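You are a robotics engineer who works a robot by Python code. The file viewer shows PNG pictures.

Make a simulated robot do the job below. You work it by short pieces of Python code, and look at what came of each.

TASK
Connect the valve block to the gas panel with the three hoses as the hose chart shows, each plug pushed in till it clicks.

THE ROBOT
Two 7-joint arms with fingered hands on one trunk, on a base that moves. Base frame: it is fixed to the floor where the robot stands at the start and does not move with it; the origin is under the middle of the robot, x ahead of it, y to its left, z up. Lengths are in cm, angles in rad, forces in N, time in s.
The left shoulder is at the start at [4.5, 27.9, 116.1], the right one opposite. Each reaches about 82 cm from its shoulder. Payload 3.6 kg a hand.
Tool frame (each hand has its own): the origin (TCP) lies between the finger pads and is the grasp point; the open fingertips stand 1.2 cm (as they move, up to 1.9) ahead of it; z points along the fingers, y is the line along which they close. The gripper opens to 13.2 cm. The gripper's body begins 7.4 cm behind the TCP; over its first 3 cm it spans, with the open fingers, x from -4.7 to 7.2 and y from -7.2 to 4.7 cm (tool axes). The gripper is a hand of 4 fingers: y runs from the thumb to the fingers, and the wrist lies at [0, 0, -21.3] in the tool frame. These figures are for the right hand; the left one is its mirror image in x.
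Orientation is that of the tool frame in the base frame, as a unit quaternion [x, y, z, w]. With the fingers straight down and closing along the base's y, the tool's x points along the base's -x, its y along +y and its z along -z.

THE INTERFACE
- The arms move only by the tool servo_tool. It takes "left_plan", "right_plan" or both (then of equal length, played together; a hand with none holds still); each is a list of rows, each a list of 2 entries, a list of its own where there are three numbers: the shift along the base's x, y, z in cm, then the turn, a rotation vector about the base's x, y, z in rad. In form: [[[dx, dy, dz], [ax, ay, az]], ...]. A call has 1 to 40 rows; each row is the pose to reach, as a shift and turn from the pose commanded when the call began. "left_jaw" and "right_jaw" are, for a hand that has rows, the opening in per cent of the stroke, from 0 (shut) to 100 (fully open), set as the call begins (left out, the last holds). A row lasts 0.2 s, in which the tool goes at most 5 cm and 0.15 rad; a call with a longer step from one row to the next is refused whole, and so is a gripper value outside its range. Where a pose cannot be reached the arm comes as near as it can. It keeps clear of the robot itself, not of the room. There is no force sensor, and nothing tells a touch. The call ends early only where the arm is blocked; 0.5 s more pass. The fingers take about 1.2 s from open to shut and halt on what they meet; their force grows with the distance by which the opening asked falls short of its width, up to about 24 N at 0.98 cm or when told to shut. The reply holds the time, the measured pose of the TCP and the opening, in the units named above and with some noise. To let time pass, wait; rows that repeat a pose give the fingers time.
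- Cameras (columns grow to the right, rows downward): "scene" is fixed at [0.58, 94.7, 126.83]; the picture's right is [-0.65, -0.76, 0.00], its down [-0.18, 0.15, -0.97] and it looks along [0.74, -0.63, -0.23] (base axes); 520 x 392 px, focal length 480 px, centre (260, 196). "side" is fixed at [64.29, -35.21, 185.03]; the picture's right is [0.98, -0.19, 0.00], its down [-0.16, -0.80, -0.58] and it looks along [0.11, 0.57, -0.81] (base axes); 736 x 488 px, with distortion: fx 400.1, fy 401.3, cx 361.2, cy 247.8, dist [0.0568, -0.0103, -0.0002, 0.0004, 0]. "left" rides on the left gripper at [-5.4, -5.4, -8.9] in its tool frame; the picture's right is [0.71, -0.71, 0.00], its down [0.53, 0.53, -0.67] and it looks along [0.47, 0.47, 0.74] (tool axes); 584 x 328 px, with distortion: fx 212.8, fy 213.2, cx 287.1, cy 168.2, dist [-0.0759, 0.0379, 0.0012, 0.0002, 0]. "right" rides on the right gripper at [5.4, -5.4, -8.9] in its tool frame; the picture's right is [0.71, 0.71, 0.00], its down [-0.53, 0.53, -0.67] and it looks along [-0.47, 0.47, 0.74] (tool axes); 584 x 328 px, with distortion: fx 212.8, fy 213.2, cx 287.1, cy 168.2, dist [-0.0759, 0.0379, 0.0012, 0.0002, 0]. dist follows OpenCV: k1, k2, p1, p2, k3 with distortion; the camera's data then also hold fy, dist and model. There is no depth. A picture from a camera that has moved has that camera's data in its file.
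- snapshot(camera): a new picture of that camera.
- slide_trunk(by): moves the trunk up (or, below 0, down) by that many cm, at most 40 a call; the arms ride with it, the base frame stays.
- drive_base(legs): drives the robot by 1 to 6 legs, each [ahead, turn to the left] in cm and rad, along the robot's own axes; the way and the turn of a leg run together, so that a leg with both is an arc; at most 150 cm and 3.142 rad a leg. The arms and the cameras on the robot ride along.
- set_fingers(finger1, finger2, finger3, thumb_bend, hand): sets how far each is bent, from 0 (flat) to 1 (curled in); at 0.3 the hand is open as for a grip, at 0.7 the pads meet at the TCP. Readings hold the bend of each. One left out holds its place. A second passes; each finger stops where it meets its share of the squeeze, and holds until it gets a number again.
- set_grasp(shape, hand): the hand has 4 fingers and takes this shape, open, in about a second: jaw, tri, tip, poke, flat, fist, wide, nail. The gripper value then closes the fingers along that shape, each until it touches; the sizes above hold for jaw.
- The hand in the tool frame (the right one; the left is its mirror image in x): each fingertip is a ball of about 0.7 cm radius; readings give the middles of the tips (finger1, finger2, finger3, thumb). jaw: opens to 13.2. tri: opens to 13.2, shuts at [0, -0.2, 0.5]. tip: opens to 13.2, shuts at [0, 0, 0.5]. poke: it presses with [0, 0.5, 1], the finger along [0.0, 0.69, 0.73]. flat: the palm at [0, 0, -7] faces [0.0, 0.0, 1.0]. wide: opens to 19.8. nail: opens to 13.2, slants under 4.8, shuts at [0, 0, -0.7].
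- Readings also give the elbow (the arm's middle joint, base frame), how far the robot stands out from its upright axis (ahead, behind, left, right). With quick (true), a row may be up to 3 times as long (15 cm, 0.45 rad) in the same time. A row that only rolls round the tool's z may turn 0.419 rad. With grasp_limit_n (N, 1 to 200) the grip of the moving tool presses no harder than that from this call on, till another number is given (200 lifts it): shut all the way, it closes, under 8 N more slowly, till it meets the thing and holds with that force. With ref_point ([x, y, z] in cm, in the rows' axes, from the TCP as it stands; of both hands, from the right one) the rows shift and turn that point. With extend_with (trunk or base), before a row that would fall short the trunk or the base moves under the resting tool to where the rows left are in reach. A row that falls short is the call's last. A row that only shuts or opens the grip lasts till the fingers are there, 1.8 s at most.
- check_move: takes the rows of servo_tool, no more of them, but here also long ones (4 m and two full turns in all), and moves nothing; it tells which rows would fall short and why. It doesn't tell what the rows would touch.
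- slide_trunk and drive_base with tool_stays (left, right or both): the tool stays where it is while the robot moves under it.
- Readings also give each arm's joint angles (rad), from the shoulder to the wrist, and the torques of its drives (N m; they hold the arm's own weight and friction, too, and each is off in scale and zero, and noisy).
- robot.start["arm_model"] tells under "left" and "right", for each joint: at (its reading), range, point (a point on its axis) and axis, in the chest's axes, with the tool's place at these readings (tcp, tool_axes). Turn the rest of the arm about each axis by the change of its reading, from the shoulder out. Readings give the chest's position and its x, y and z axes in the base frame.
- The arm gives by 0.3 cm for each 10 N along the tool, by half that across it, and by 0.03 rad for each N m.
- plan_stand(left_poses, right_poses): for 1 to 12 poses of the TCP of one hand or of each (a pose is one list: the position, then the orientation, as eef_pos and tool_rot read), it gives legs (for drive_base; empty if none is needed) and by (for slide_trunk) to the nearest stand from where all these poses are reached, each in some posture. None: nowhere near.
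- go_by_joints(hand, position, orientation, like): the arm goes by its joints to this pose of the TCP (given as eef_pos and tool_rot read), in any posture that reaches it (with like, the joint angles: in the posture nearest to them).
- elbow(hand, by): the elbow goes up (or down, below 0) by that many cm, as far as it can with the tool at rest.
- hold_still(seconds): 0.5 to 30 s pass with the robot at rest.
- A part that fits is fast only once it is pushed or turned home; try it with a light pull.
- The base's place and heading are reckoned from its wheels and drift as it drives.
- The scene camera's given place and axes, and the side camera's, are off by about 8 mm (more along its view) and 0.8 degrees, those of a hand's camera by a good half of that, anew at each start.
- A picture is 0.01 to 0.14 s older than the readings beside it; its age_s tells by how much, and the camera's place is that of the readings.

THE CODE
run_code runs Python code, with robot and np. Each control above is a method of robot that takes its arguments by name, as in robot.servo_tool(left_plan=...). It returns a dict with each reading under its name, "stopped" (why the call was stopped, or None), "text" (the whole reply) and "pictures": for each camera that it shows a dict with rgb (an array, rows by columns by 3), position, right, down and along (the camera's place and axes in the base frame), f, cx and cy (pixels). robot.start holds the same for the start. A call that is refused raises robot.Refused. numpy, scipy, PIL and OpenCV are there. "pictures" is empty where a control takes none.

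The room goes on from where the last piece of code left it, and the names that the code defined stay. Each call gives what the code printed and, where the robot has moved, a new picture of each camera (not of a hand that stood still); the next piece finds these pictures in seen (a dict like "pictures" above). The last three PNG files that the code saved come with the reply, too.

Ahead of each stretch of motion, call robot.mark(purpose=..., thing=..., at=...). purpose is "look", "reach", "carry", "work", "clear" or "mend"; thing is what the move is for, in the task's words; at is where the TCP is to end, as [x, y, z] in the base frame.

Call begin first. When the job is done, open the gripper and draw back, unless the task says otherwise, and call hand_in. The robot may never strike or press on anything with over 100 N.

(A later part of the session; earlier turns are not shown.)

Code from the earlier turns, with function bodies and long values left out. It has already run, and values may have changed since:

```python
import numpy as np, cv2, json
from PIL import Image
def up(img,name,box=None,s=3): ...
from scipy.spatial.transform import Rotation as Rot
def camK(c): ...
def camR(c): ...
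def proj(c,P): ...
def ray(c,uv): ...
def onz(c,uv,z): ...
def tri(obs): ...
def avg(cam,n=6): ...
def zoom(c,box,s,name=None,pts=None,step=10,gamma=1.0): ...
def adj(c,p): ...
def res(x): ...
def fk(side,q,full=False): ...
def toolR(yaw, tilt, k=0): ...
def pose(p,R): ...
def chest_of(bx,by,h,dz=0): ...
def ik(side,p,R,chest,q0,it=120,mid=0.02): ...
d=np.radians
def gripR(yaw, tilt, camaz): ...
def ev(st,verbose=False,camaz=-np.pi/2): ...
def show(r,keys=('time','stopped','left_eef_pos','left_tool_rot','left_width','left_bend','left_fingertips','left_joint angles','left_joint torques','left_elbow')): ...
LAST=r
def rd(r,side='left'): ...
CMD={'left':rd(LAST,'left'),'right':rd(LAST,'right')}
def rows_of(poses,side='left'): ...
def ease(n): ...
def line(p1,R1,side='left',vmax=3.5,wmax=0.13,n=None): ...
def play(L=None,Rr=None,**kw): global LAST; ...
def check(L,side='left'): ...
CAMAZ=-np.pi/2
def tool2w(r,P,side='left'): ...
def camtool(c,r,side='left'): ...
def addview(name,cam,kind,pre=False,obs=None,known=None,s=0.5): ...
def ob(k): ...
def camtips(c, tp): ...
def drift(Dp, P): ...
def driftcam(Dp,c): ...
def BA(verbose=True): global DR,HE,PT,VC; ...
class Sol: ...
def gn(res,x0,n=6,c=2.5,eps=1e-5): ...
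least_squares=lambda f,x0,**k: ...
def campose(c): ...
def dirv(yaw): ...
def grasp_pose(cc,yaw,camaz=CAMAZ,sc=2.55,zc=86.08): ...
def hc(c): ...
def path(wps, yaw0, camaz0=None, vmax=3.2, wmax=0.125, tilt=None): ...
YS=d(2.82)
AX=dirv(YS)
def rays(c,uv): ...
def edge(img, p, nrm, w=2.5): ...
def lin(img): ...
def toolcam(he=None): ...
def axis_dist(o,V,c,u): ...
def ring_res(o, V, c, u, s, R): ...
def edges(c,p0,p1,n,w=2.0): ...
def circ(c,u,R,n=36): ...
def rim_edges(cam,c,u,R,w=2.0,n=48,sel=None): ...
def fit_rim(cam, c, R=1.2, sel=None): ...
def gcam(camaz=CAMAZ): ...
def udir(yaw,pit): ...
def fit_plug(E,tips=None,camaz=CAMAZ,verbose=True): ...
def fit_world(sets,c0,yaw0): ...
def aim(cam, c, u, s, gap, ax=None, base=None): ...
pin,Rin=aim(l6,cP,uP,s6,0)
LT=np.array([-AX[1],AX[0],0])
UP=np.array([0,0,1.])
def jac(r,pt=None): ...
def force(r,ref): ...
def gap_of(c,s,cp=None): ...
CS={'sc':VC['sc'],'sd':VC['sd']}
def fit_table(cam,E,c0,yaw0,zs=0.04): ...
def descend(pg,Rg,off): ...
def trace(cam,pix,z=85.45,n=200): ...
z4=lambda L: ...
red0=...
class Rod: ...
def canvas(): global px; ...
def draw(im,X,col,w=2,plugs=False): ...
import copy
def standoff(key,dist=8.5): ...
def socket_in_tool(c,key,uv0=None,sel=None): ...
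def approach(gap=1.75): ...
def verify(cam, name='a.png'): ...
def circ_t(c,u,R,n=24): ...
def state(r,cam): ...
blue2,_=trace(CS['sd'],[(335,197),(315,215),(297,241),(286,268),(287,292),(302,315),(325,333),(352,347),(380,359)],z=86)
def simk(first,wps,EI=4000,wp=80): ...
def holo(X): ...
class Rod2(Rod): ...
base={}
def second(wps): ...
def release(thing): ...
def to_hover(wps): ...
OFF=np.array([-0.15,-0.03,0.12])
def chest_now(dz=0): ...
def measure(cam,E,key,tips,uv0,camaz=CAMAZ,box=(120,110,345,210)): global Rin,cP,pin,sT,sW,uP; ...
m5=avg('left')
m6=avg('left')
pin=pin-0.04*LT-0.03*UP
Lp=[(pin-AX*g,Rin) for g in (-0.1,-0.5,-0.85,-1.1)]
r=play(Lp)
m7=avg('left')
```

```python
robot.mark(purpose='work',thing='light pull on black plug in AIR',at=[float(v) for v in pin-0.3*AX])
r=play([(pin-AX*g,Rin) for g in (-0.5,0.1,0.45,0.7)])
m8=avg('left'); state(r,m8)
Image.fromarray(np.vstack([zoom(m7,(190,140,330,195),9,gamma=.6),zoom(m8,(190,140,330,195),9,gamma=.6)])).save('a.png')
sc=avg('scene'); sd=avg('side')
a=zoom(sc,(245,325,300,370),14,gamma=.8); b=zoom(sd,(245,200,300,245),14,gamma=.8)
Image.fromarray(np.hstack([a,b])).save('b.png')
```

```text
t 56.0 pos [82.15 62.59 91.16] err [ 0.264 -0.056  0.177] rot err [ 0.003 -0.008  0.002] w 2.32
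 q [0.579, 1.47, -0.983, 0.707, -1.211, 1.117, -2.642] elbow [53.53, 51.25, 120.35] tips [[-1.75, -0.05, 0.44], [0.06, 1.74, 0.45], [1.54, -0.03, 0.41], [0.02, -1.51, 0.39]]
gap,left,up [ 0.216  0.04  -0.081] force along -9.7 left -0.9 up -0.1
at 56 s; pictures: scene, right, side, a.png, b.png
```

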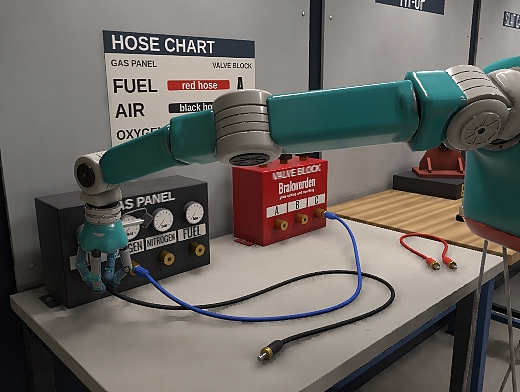

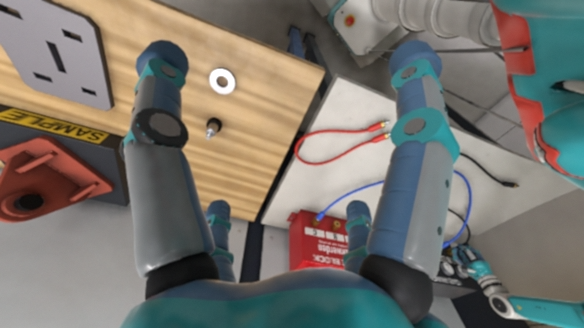

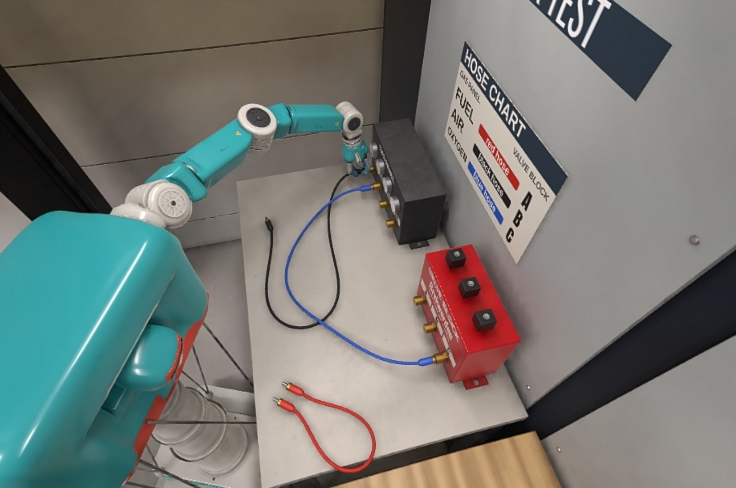

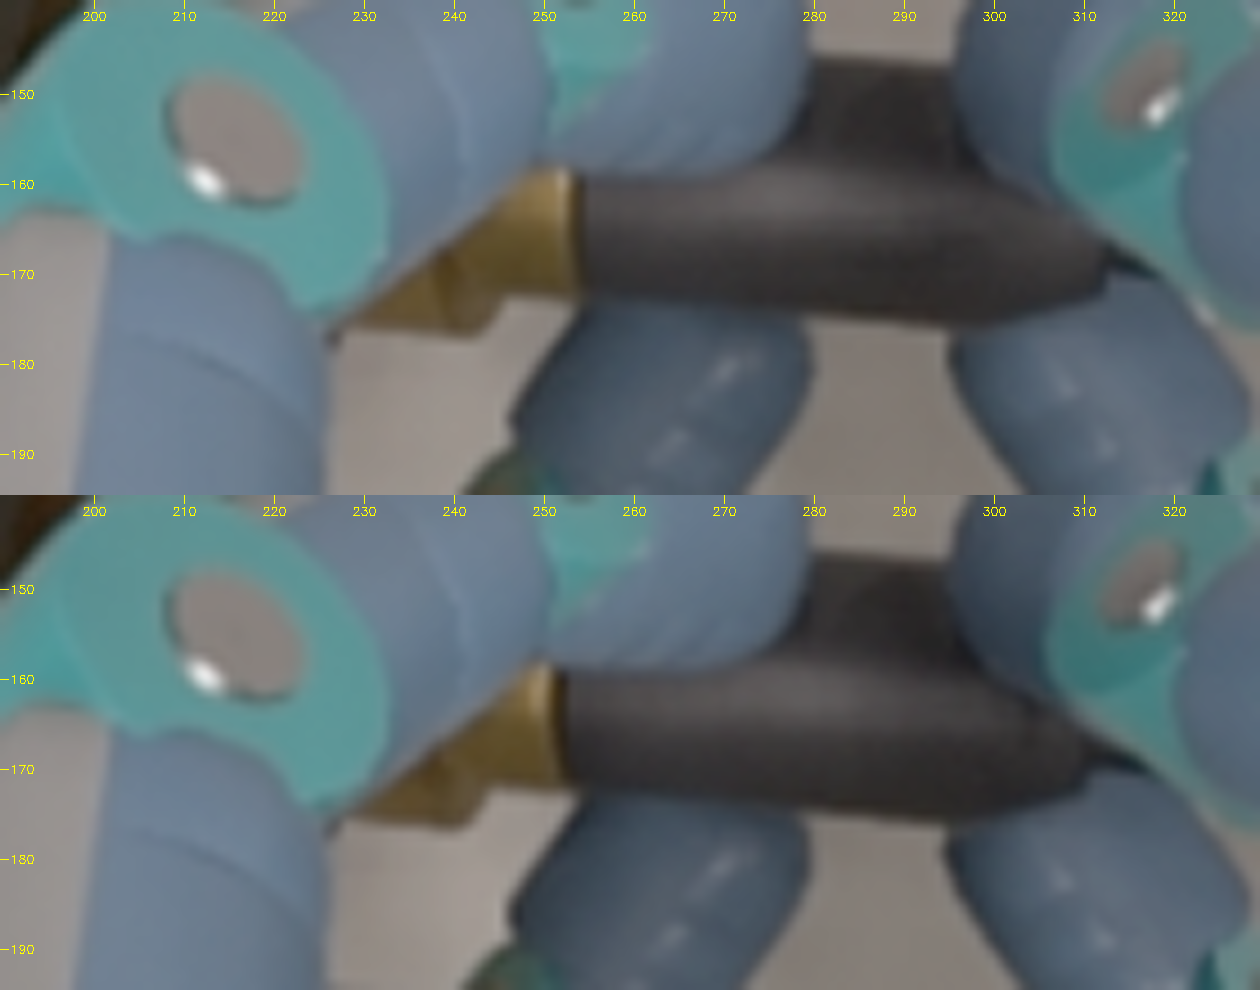

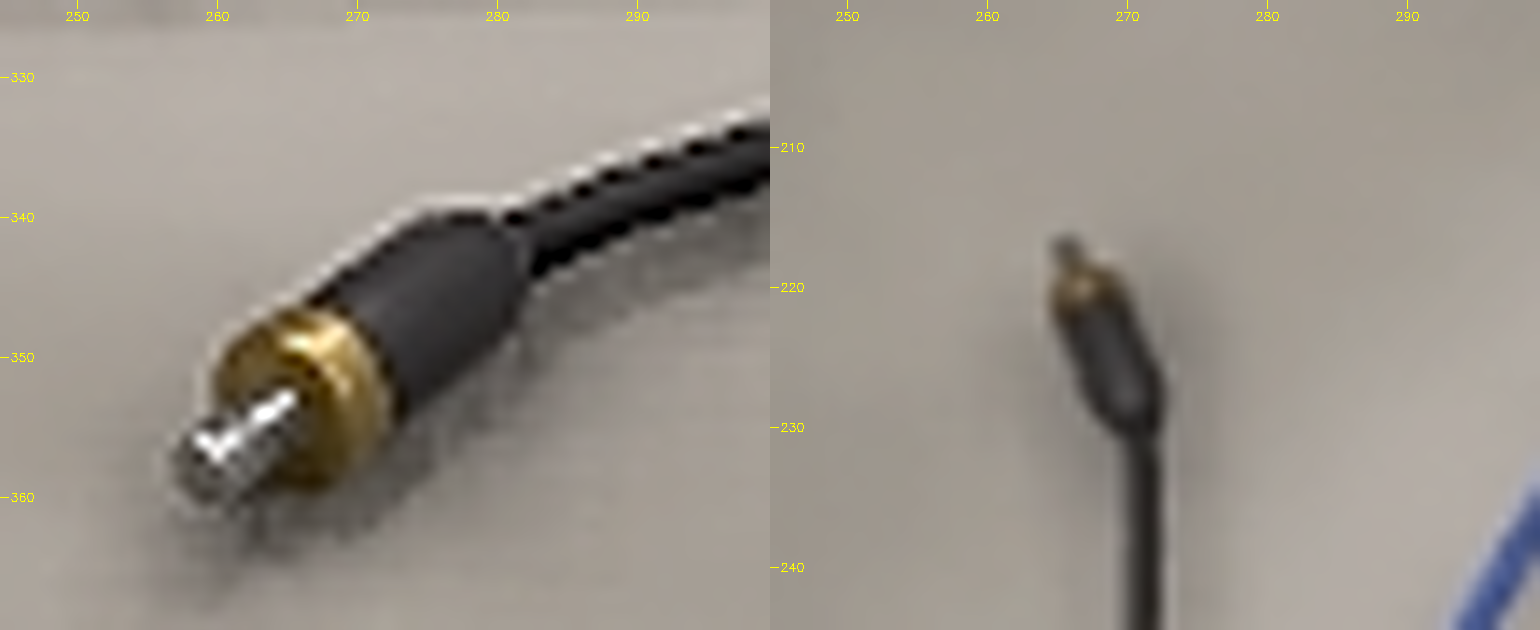

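```python
kc=tri([(CS['sc'],(265.8,352.7)),(CS['sd'],(267,220.2))])[0]; kb=tri([(CS['sc'],(280.8,342.5)),(CS['sd'],(271.2,230.5))])[0]
yk2=np.arctan2(*(kc-kb)[[1,0]]); print(kc,kb,np.degrees(yk2))
CL=np.pi/2; T=d(5)
pg,Rg=grasp_pose(kc,yk2,CL,sc=2.45,zc=86.0)
pB=standoff('B'); YB=YS+2*np.pi
swing=[(pg+[0.1,0,1.2],yk2),(pg+[1.0,-0.8,4.5],yk2+d(12)),([56,40,96.5],d(165)),([60.5,28,99.5],d(228)),([63,14,100],d(292)),([69.5,5,96],d(340)),(pB-OFF,YB)]
im=canvas(); draw(im,blue2,(0,0,255),3); draw(im,red0,(255,0,0),3)
for EI,col in ((3000,(0,160,0)),(5000,(200,0,200))):
    R_=copy.deepcopy(base[EI]); draw(im,R_.X,(150,150,150),2,True); p,y=R_.plug(1)
    R_.move(1,[(p,y)]+[(np.array(q)-[0,0,.55],w) for q,w in swing[1:]]+[([85.9,3.8,90.4],YB)])
    if EI==5000:
        for X in R_.hist[4::5]: draw(im,X,(255,170,255),1)
    draw(im,R_.X,col,2,True); print(EI,'twist %.2f'%R_.tw,'max z',R_.X[:,2].max(),'min x',min(X[:,0].min() for X in R_.hist))
Image.fromarray(im).save('b.png')
def to_hover(wps,camaz=CAMAZ):
    p0=CMD['left'][0]; y0=YS+CAMAZ-camaz   # same hand pose, named for the new camera side
    return path([(p0+[-0.5,0,2.6],y0)]+wps,y0,camaz)
# the hand at AIR equals plug yaw 183 deg with the camera on the left
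y0=YS+np.pi; p0=CMD['left'][0]
def hover_k2():
    p0=CMD['left'][0]; R0=CMD['left'][1]
    return path([(p0+[-0.5,0,2.6],y0),([72,61,96],d(160)),([58,54,95],d(122)),(pg+[0,0,5.5]-OFF,yk2)],y0,CL)
Lh=hover_k2(); print(len(Lh),[np.round(np.degrees(np.arcsin(R[0,2])),1) for p,R in Lh[:5]])
sv=CMD['left']; CMD['left']=(pg,Rg); Ls=path(swing,yk2,CL); CMD['left']=sv; print(len(Ls))
check(Lh[1::3]+[Lh[-1],(pg,Rg)]+Ls[1::2]+[(pB+7.2*AX,Ls[-1][1])]);
q=np.array(LAST['left_joint angles'])
for i,(p,R) in enumerate(Lh+[(pg,Rg)]+Ls):
    q,err,mg,el=ik('left',p,R,chest_now(),q,it=20,mid=.005)
    if i%3==0: print(i,p,'err %.2f'%err,'m %.2f j%d'%(mg.min(),mg.argmin()+1),np.round(q,2))
```

```text
[50.683 50.45  86.071] [51.69  46.332 85.768] 103.7463160929824
3000 twist -0.19 max z 90.4 min x 46.63192262300493
5000 twist -0.26 max z 90.4 min x 47.28755822551865
16 [np.float64(7.5), np.float64(7.0), np.float64(6.3), np.float64(5.3), np.float64(4.2)]
41
left hand would fall short: row 4, 5, 6, 7, 28 (row 4: joint 1, 7 at its end (1 is at the shoulder); short by 0.9 cm and 0.035 rad; another posture of the arm reaches the last pose; with extend_with the robot looks for a place from which the rows are in reach)
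left fingertips at the last pose, as now bent (base frame): [[85.3, 5.0, 90.5], [85.4, 2.6, 90.5], [87.7, 2.8, 90.7], [87.5, 4.9, 90.7]]
0 [81.83  62.646 91.747] err 0.00 m 0.35 j7 [ 0.58  1.47 -0.98  0.7  -1.21  1.14 -2.65]
3 [77.048 62.039 95.432] err 0.00 m 0.29 j7 [ 0.4   1.72 -0.94  1.06 -1.09  1.09 -2.71]
6 [69.184 60.104 95.958] err 1.28 m 0.00 j7 [ 0.21  1.99 -1.03  1.46 -0.88  0.87 -3.  ]
9 [61.654 56.316 95.449] err 4.21 m 0.00 j7 [ 0.88  2.16 -1.71  1.84 -1.18  0.8  -3.  ]
12 [54.424 51.266 93.748] err 2.84 m 0.00 j7 [ 1.03  2.28 -1.91  2.2  -1.59  0.76 -3.  ]
15 [51.343 48.395 91.908] err 0.00 m 0.07 j7 [ 0.87  2.25 -1.87  2.35 -1.86  0.67 -2.94]
18 [51.488 48.275 88.838] err 0.00 m 0.21 j4 [ 0.8   2.13 -1.88  2.3  -1.98  0.6  -2.77]
21 [52.874 46.626 92.441] err 0.00 m 0.17 j4 [ 0.82  2.2  -1.74  2.35 -1.76  0.73 -2.57]
24 [54.523 43.387 94.951] err 0.00 m 0.13 j4 [ 0.87  2.19 -1.62  2.38 -1.63  0.86 -2.2 ]
27 [56.133 39.697 96.62 ] err 0.00 m 0.11 j4 [ 0.92  2.14 -1.52  2.4  -1.55  0.96 -1.77]
30 [57.771 35.911 97.956] err 0.00 m 0.11 j4 [ 0.96  2.06 -1.42  2.4  -1.49  1.04 -1.31]
33 [59.344 31.836 98.99 ] err 0.00 m 0.11 j4 [ 1.    1.96 -1.34  2.4  -1.47  1.1  -0.83]
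36 [60.6   27.584 99.527] err 0.00 m 0.12 j4 [ 1.03  1.83 -1.28  2.4  -1.49  1.14 -0.32]
39 [61.387 22.994 99.775] err 0.00 m 0.12 j4 [ 1.08  1.68 -1.24  2.39 -1.54  1.2   0.22]
42 [62.056 18.232 99.943] err 0.00 m 0.14 j4 [ 1.13  1.51 -1.23  2.37 -1.6   1.27  0.75]
45 [63.081 13.742 99.996] err 0.00 m 0.20 j4 [ 1.2   1.34 -1.24  2.31 -1.66  1.34  1.24]
48 [65.089  9.216 98.922] err 0.00 m 0.33 j4 [ 1.24  1.15 -1.27  2.18 -1.71  1.38  1.65]
51 [68.517  5.49  96.593] err 0.00 m 0.54 j4 [ 1.26  1.   -1.32  1.97 -1.76  1.39  1.98]
54 [75.422  3.815 92.914] err 0.00 m 0.66 j6 [ 1.25  0.86 -1.35  1.62 -1.77  1.34  2.11]
57 [79.623  3.534 90.805] err 0.00 m 0.70 j6 [ 1.25  0.78 -1.37  1.38 -1.76  1.3   2.09]
at 56 s; pictures: scene, side, b.png
```

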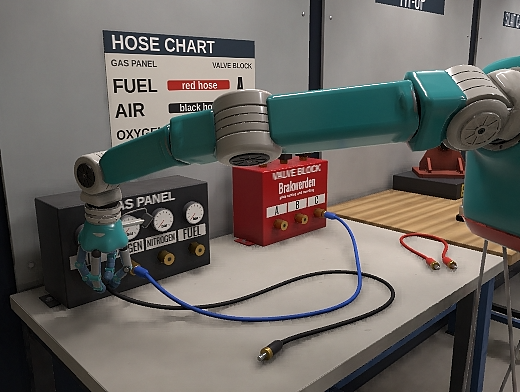

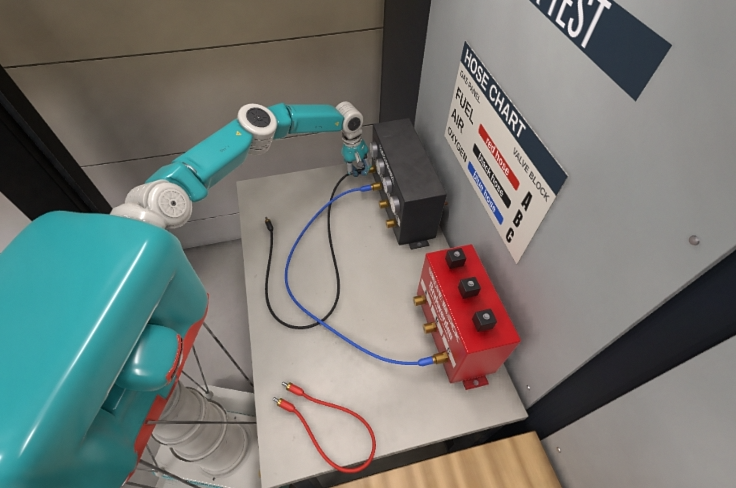

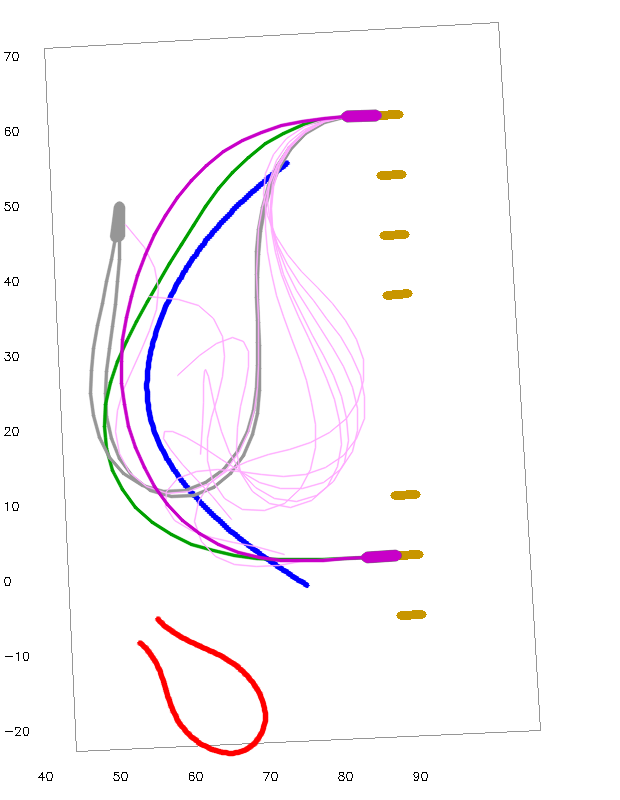

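```python
def trial(dz,swing,hov,verbose=True):
    sv=CMD['left']; p0=sv[0]
    Lh=path([(p0+[-0.5,0,2.6],y0)]+hov,y0,CL)
    CMD['left']=(pg,Rg); Ls=path(swing,yk2,CL,wmax=0.14); CMD['left']=sv
    seq=Lh[3::2]+[Lh[-1],(pg,Rg)]+Ls[1::2]+[Ls[-1],(pB+7.0*AX,gripR(YB,d(7),CL))]
    print(len(Lh),len(Ls),len(seq))
    print(robot.check_move(left_plan=rows_of([(p-[0,0,dz],R) for p,R in seq]))['text'].split('\n')[0])
    q=np.array(LAST['left_joint angles'])
    if verbose:
      for i,(p,R) in enumerate(seq):
        q,err,mg,el=ik('left',p,R,chest_now(dz),q,it=25,mid=.005)
        if i%2==0: print(i+1,p,'err %.2f'%err,'m %.2f j%d'%(mg.min(),mg.argmin()+1),np.round(q,2),np.round(el))
hov=[([72,61,97],d(178)),([57,53,96],d(140)),(pg+[0,0,5.5]-OFF,yk2)]
swing=[(pg+[0.1,0,1.2],yk2),(pg+[0.2,-0.8,4.5],yk2+d(14)),([51.5,41,95.5],d(165)),([53.5,28,98.5],d(228)),([58,13,99.5],d(292)),([68,4.5,96],d(340)),(pB-OFF,YB)]
for dz in (8,11): print('dz',dz); trial(dz,swing,hov,dz==8)
im=canvas(); draw(im,blue2,(0,0,255),3); draw(im,red0,(255,0,0),3)
for EI,col in ((3000,(0,160,0)),(5000,(200,0,200))):
    R_=copy.deepcopy(base[EI]); draw(im,R_.X,(150,150,150),2,True); p,y=R_.plug(1)
    R_.move(1,[(p,y)]+[(np.array(q)-[0,0,.55],w) for q,w in swing[1:]]+[([85.9,3.8,90.4],YB)])
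    if EI==5000:
        for X in R_.hist[4::5]: draw(im,X,(255,170,255),1)
    draw(im,R_.X,col,2,True); print(EI,'twist %.2f'%R_.tw,'max z',R_.X[:,2].max(),'min x',min(X[:,0].min() for X in R_.hist))
Image.fromarray(im).save('b.png')
```

```text
dz 8
19 37 30
left hand would fall short: row 29, 30 (row 29: joint 7 at its end (1 is at the shoulder); short by 0.1 cm and 1.169 rad; another posture of the arm reaches the last pose; with extend_with the robot looks for a place from which the rows are in reach)
1 [77.308 62.086 96.053] err 0.00 m 0.41 j7 [ 0.38  1.56 -0.96  0.95 -1.15  0.99 -2.59] [ 51.  53. 130.]
3 [65.925 58.515 96.836] err 0.00 m 0.32 j7 [ 0.03  1.92 -0.98  1.57 -0.97  0.64 -2.68] [ 46.  54. 139.]
5 [57.224 53.158 96.041] err 0.00 m 0.20 j7 [-0.07  2.08 -1.06  1.97 -1.23  0.4  -2.8 ] [ 45.  53. 144.]
7 [52.18  49.408 93.419] err 0.00 m 0.34 j4 [-0.18  2.03 -1.01  2.18 -1.96  0.41 -2.53] [ 45.  54. 142.]
9 [51.343 48.395 91.908] err 0.00 m 0.31 j4 [-0.19  1.96 -1.    2.2  -2.16  0.49 -2.53] [ 45.  54. 140.]
11 [51.337 48.272 88.88 ] err 0.00 m 0.38 j4 [-0.17  1.85 -1.01  2.14 -2.21  0.54 -2.49] [ 45.  55. 137.]
13 [51.437 45.619 93.212] err 0.00 m 0.25 j4 [-0.14  1.97 -0.96  2.26 -2.02  0.56 -2.04] [ 45.  54. 141.]
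15 [51.516 40.537 95.677] err 0.00 m 0.13 j4 [-0.07  1.99 -0.9   2.38 -1.94  0.67 -1.44] [ 46.  54. 141.]
17 [52.31  34.217 97.482] err 0.00 m 0.04 j4 [ 0.02  1.88 -0.78  2.47 -1.91  0.85 -0.77] [ 46.  54. 138.]
19 [53.674 27.131 98.592] err 0.29 m 0.00 j4 [ 0.14  1.61 -0.67  2.51 -1.94  1.17 -0.06] [ 48.  55. 131.]
21 [55.514 19.374 99.255] err 0.00 m 0.02 j4 [ 0.36  1.25 -0.7   2.49 -2.01  1.51  0.66] [ 52.  50. 121.]
23 [58.473 12.18  99.463] err 0.00 m 0.17 j4 [ 0.58  0.98 -0.81  2.35 -2.08  1.67  1.3 ] [ 57.  43. 117.]
25 [64.577  5.879 97.358] err 0.00 m 0.34 j6 [ 0.74  0.78 -0.91  2.02 -2.15  1.67  1.78] [ 60.  36. 116.]
27 [75.275  3.665 92.827] err 0.00 m 0.49 j6 [ 0.86  0.64 -0.95  1.49 -2.17  1.52  1.96] [ 62.  30. 116.]
29 [79.623  3.534 90.805] err 0.00 m 0.60 j6 [ 0.93  0.59 -1.    1.22 -2.13  1.41  1.94] [ 62.  27. 117.]
dz 11
19 37 30
left hand would fall short: row 29, 30 (row 29: joint 7 at its end (1 is at the shoulder); short by 0.1 cm and 1.187 rad; another posture of the arm reaches the last pose; with extend_with the robot looks for a place from which the rows are in reach)
3000 twist -0.19 max z 90.4 min x 45.50119699697016
5000 twist -0.25 max z 90.4 min x 47.274355321313415
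at 56 s; pictures: scene, side, b.png
```

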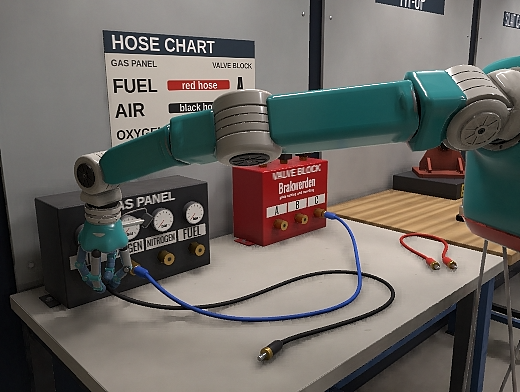

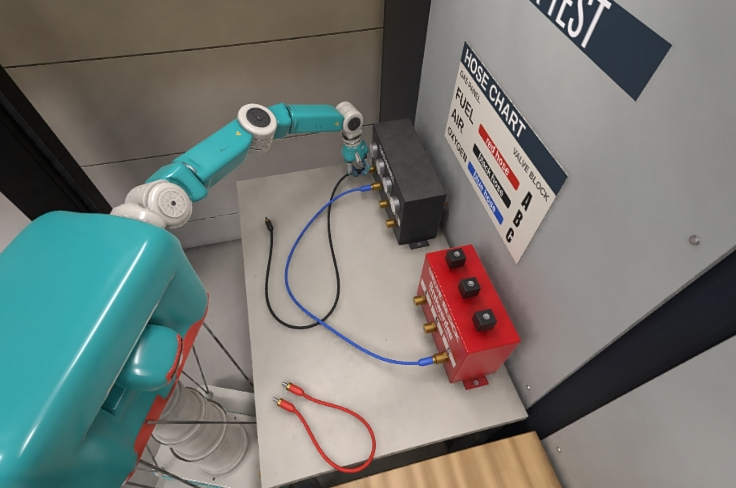

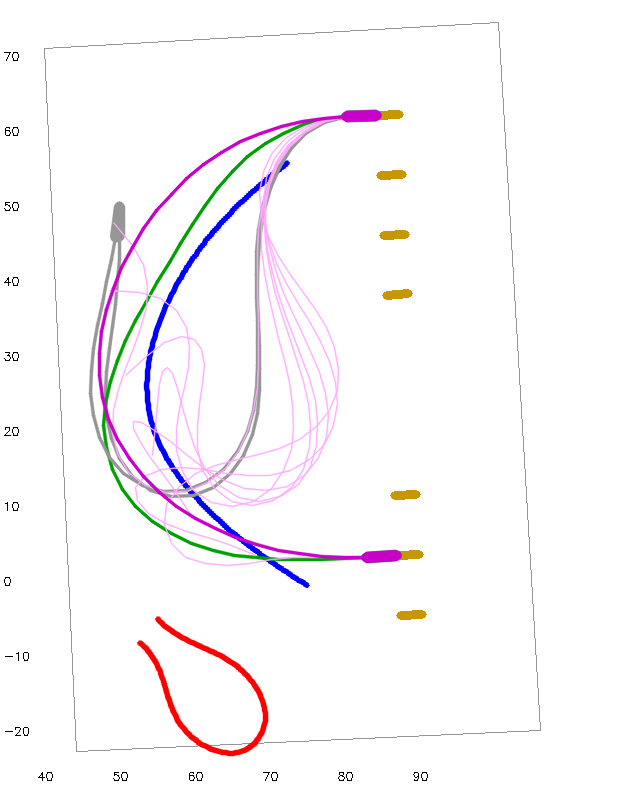

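```python
def rows_of(poses,side='left'):
    p0,R0=CMD[side]; out=[]; prev=np.zeros(3)
    for p,R in poses:
        v=Rot.from_matrix(R@R0.T).as_rotvec(); a=np.linalg.norm(v)
        if a>1e-6: v=min((v*(a+2*np.pi*k)/a for k in(-1,0,1)),key=lambda w:np.linalg.norm(w-prev))
        prev=v; out.append([[float(x) for x in (p-p0)],[float(x) for x in v]])
    return out
trial(9,swing,hov,False)
```

```text
19 37 30
every row is in reach
at 56 s; pictures: scene, side
```

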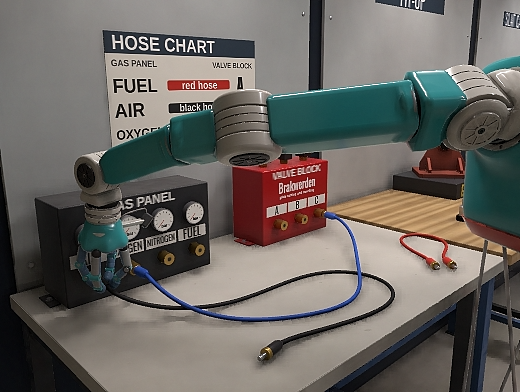

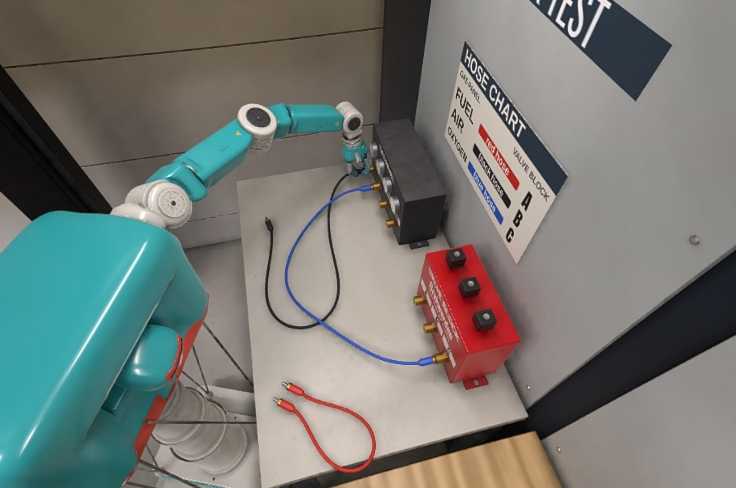

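```python
release('black plug in AIR')
pb=np.array(LAST['left_eef_pos'])
r=robot.slide_trunk(by=9); LAST=r; print(r['stopped'],r['left_eef_pos'],r['left_tool_rot'],r['chest position'],r['left_joint angles'])
CMD['left']=(np.array(r['left_eef_pos'])-[-0.12,-0.08,0.15],CMD['left'][1]); CMD['right']=rd(r,'right')
print(Rot.from_matrix(rd(r)[1]@CMD['left'][1].T).as_rotvec())
Lh=path([([72,61,99],d(178)),([57,53,96.5],d(140)),(pg+[0,0,5.5]-OFF,yk2)],y0,CL)
c=check(Lh+[(pg,Rg)]); assert 'every row' in c['text']
robot.mark(purpose='reach',thing='second black hose plug',at=[float(v) for v in pg])
r=play(Lh)
m1=avg('left',8); sc=avg('scene'); sd=avg('side')
zoom(m1,(220,70,350,170),10,'a.png',gamma=.6)
a=zoom(sc,(75,255,145,305),12,gamma=.7); b=zoom(sd,(330,150,400,200),12,gamma=.7)
Image.fromarray(np.hstack([a,b])).save('b.png')
```

```text
t 57.1 pos [82.13 62.7  91.05] err [-0.106  0.037  0.067] rot err [0.001 0.004 0.003] w 4.21
 q [0.588, 1.459, -0.988, 0.688, -1.218, 1.131, -2.649] elbow [53.71, 51.19, 119.81] tips [[-2.88, -0.05, 0.53], [0.03, 2.8, 0.57], [2.77, 0.02, 0.48], [0.02, -2.79, 0.52]]
None [82.14, 62.65, 100.01] [0.36, 0.931, 0.027, 0.06] [20.99, 1.62, 131.26] [0.567, 1.442, -0.909, 0.672, -1.279, 1.161, -2.648]
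[0.001 0.004 0.003]
every row is in reach
left fingertips at the last pose, as now bent (base frame): [[49.6, 46.0, 86.1], [53.4, 46.9, 86.1], [52.4, 50.6, 86.4], [48.6, 49.8, 86.4]]
t 62.7 pos [51.12 48.25 92.07] err [-0.223 -0.145  0.162] rot err [-0.002 -0.004 -0.001] w 4.07
 q [-0.237, 1.955, -0.953, 2.208, -2.18, 0.494, -2.506] elbow [45.15, 54.69, 140.81] tips [[-2.69, 0.0, 0.57], [-0.05, 2.81, 0.46], [2.73, -0.06, 0.54], [0.02, -2.79, 0.52]]
at 63 s; pictures: scene, right, left, side, a.png, b.png
```

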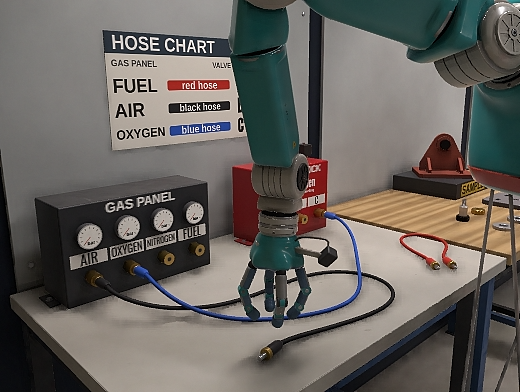

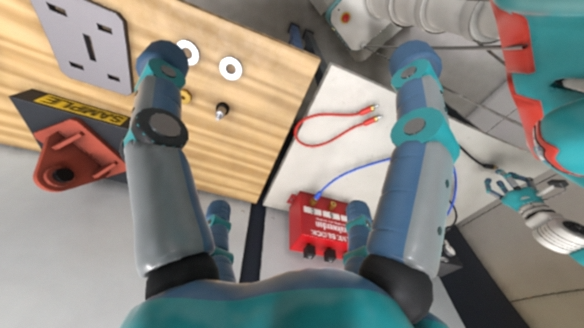

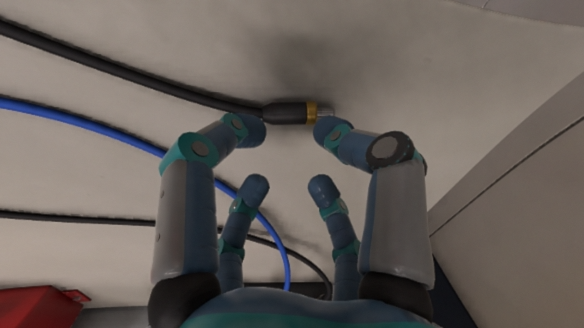

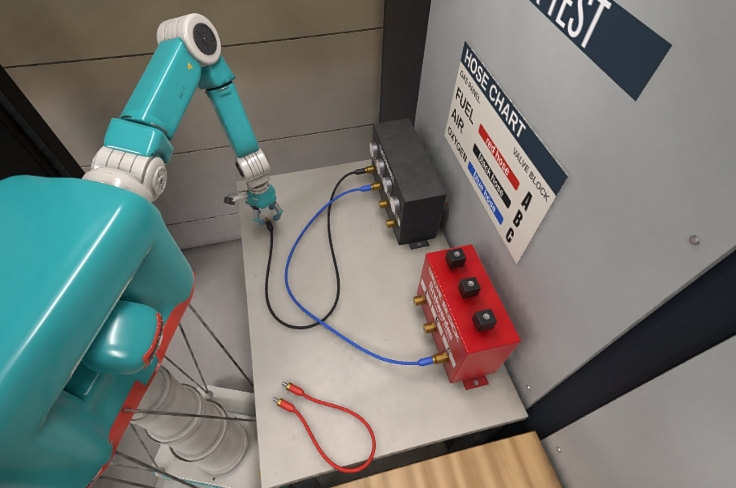

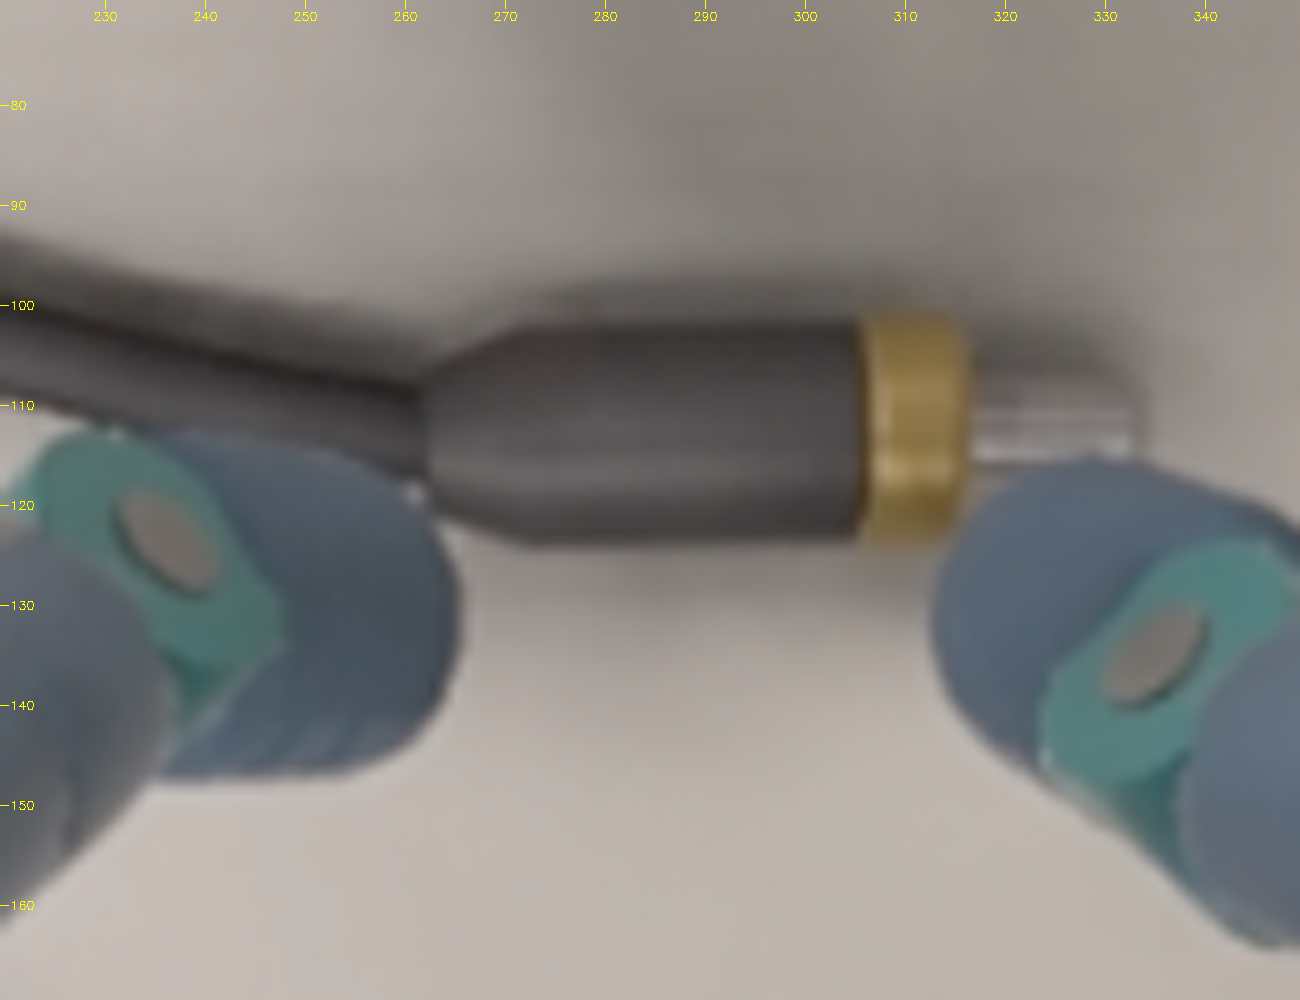

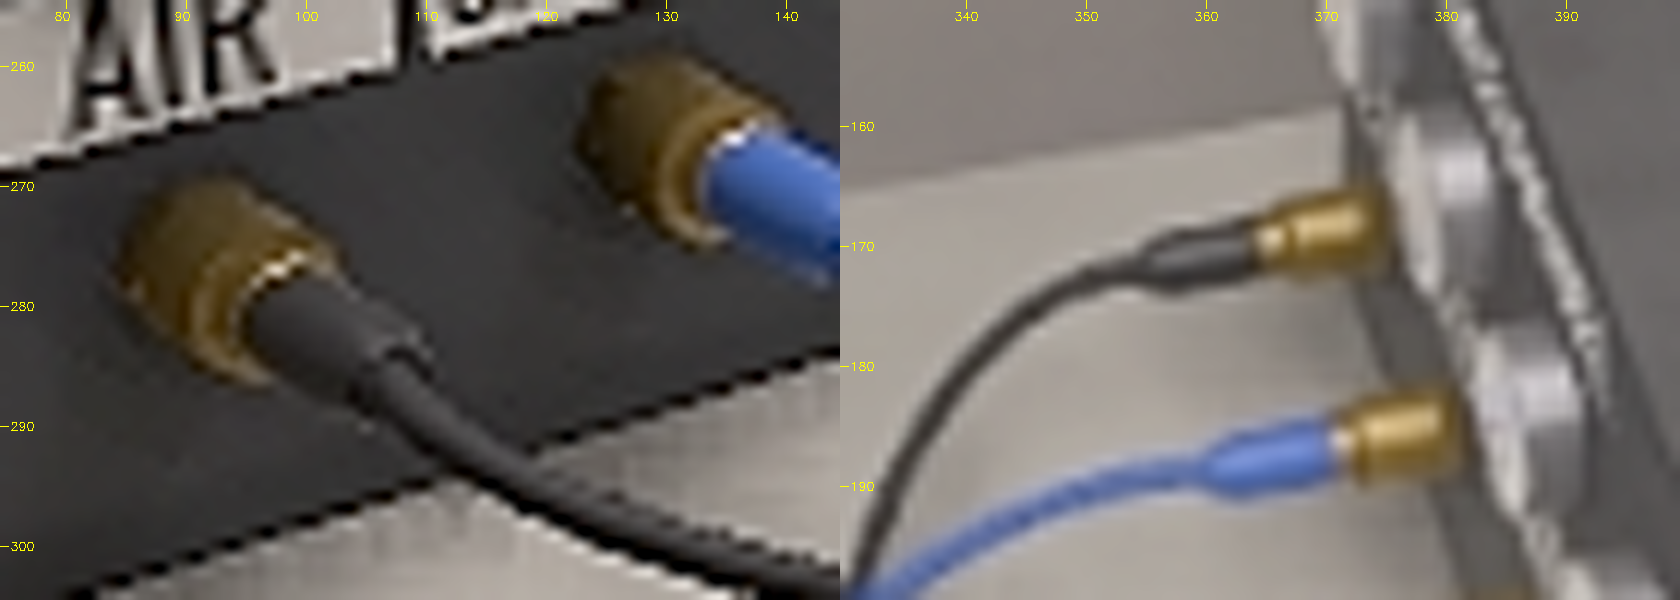

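```python
E=dict(top=edges(m1,(275,101.9),(303,101.5),12,1.5),bot=edges(m1,(274,124.3),(303,123.6),12,1.5),bd=edges(m1,(305.8,104),(306,120),6,1.5),fr=edges(m1,(316.5,106),(316.6,110),3,1.5),bk=edges(m1,(261.8,108),(262,111),2,1.5))
cc,yk2=fit_table(m1,E,kc,yk2); print(cc-kc)
pg,Rg=grasp_pose(cc,yk2,CL,sc=2.42,zc=86.0); print(pg)
off=campose(m1)[0]-CMD['left'][0]; print(off); off[2]=0.15
assert np.linalg.norm(cc-kc)<0.6
r=play(descend(pg,Rg,off))
m2=avg('left',4)
r=play([CMD['left']]*2,left_jaw=0)
m3=avg('left',4)
a=zoom(m2,(225,120,360,200),9,gamma=.6); b=zoom(m3,(225,120,360,200),9,gamma=.6)
Image.fromarray(np.vstack([a,b])).save('a.png')
pg_=CMD['left'][0]; OFF=np.array([-0.12,-0.15,0.2])
swing=[(pg_+[0.1,0,1.2],yk2),(pg_+[0.2,-0.8,4.5],yk2+d(14)),([51.5,41,95.5],d(165)),([53.5,28,98.5],d(228)),([58,13,99.5],d(292)),([68,4.5,96],d(340)),(pB-OFF,YB)]
Ls=path(swing,yk2,CL,wmax=0.14); print(len(Ls)); check(Ls+[(pB+7.0*AX,gripR(YB,d(7),CL))]);
```

```text
front [50.591 50.612 86.033] yaw 103.2 pitch 0.022 cost 1.6 {'top': 0.867, 'bot': 0.867}
[-0.012 -0.179 -0.045]
[51.155 48.211 86.528]
[-0.161 -0.253  0.384]
t 64.2 pos [51.13 48.3  86.64] err [-0.186 -0.164  0.262] rot err [-0.001 -0.003 -0.003] w 4.07
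 q [-0.227, 1.742, -0.958, 2.072, -2.258, 0.574, -2.539] elbow [44.09, 56.41, 134.37] tips [[-2.69, 0.0, 0.57], [-0.05, 2.81, 0.46], [2.73, -0.06, 0.54], [0.02, -2.79, 0.52]]
t 65.8 pos [51.15 48.28 86.64] err [-0.166 -0.184  0.262] rot err [-0.001 -0.003 -0.   ] w 2.16
 q [-0.227, 1.742, -0.956, 2.072, -2.258, 0.576, -2.539] elbow [44.09, 56.41, 134.37] tips [[-1.44, 0.03, 0.5], [-0.01, 1.6, 0.51], [1.78, 0.0, 0.5], [-0.01, -1.45, 0.43]]
38
every row is in reach
left fingertips at the last pose, as now bent (base frame): [[85.2, 4.8, 90.5], [85.3, 2.6, 90.5], [87.7, 2.6, 90.8], [87.3, 4.9, 90.9]]
at 66 s; pictures: scene, left, side, a.png
```

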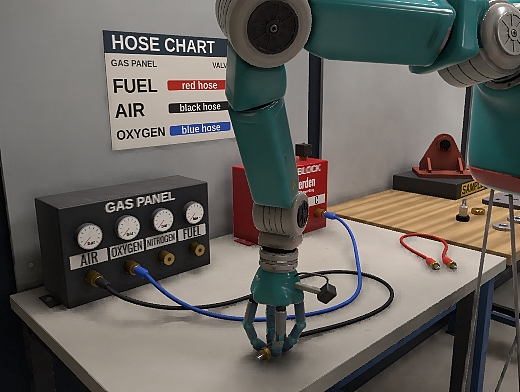

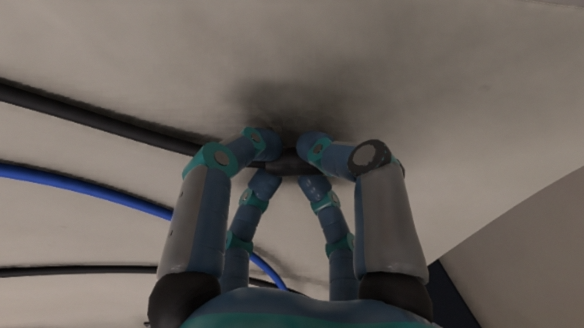

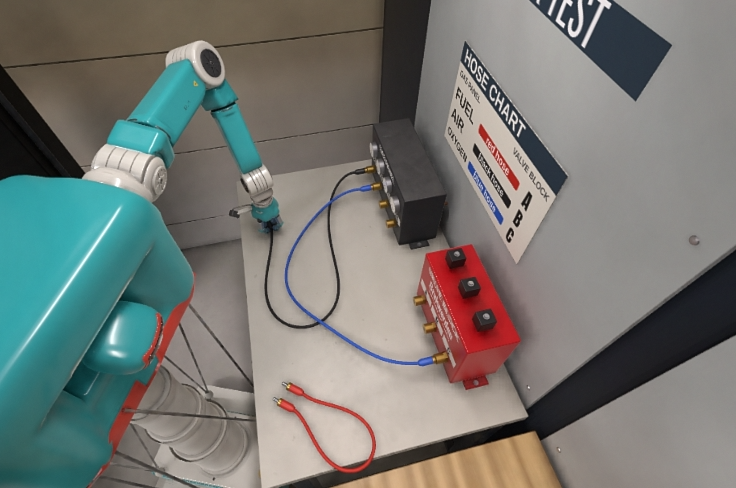

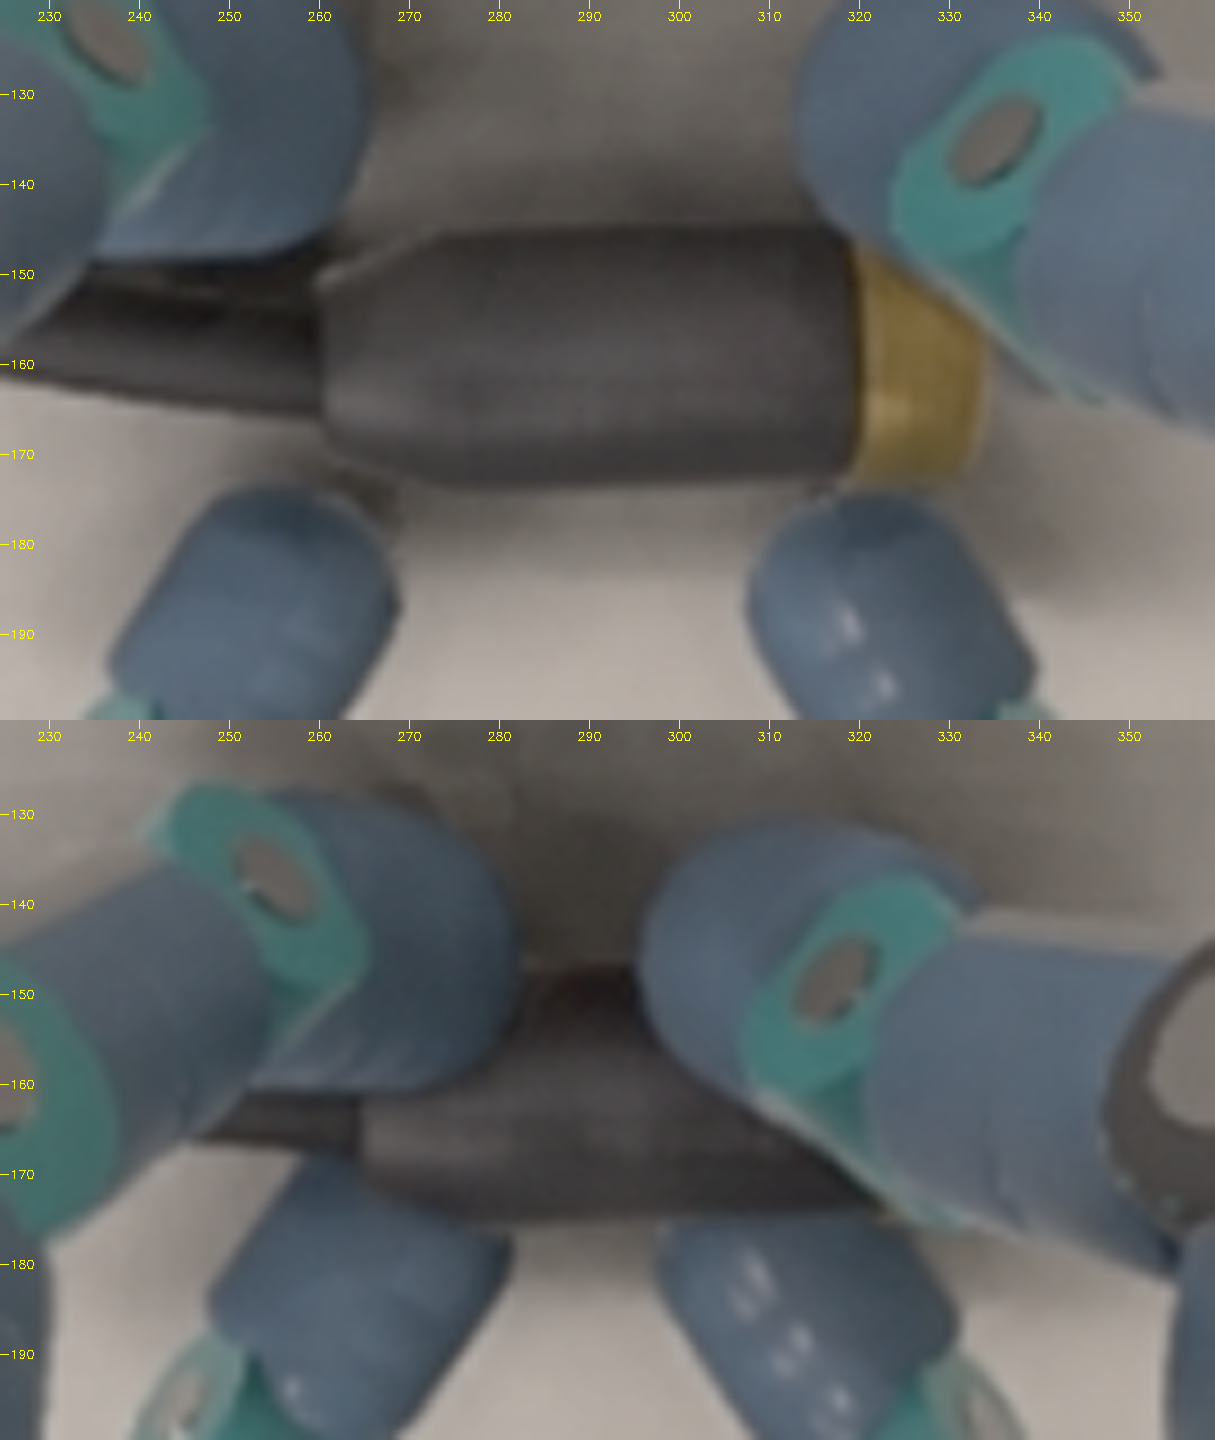

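```python
m3=avg('left',12)
Ea=dict(top=edges(m2,(278,145.2),(312,144.3),12,2),bot=edges(m2,(277,173.8),(312,172.6),12,2),bd=edges(m2,(320,152),(320.2,168),6,1.5),fr=edges(m2,(334,160),(333.6,166),3,1.5),bk=edges(m2,(260,154),(260.5,163),4,1.5),cb=edges(m2,(322,173.3),(329,173.2),3,1.5))
fit_plug(Ea,None,CL)
Eb=dict(top=edges(m3,(284,147.3),(294,146.8),6,2),bot=edges(m3,(283,175.2),(297,174.8),8,2),bk=edges(m3,(264.6,163),(265,168),3,1.5))
fit_plug(Eb,LAST['left_fingertips'],CL); print(np.array(LAST['left_fingertips'])@gripR(0,0,CL).T)
a=zoom(m2,(240,130,345,190),13,gamma=.5,pts=np.vstack(list(Ea.values()))); b=zoom(m3,(240,130,345,190),13,gamma=.5,pts=np.vstack(list(Eb.values())))
Image.fromarray(np.vstack([a,b])).save('a.png')
sc=avg('scene'); zoom(sc,(240,315,310,370),14,'b.png',gamma=.7)
```

```text
collar front [ 2.444 -0.135 -0.955] yaw -0.001 pitch -0.054 axis at x=0 [ 0.    -0.133 -0.823] tip [ 3.742 -0.137 -1.025] cost 5.5
{'top': 0.866, 'bot': 0.865, 'cb': 0.916} {'bd': 0.69, 'fr': -0.03, 'bk': 4.06}
collar front [ 2.642 -0.246 -1.055] yaw 0.049 pitch -0.044 axis at x=0 [ 0.    -0.374 -0.94 ] tip [ 3.939 -0.183 -1.112] cost 18.8
{'top': 0.849, 'bot': 0.861} {'bk': 4.03}
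[[-1.039  0.997 -0.5  ]
 [-1.138 -1.124 -0.51 ]
 [ 1.259 -1.259 -0.5  ]
 [ 1.018  1.032 -0.43 ]]
at 66 s; pictures: a.png, b.png
```

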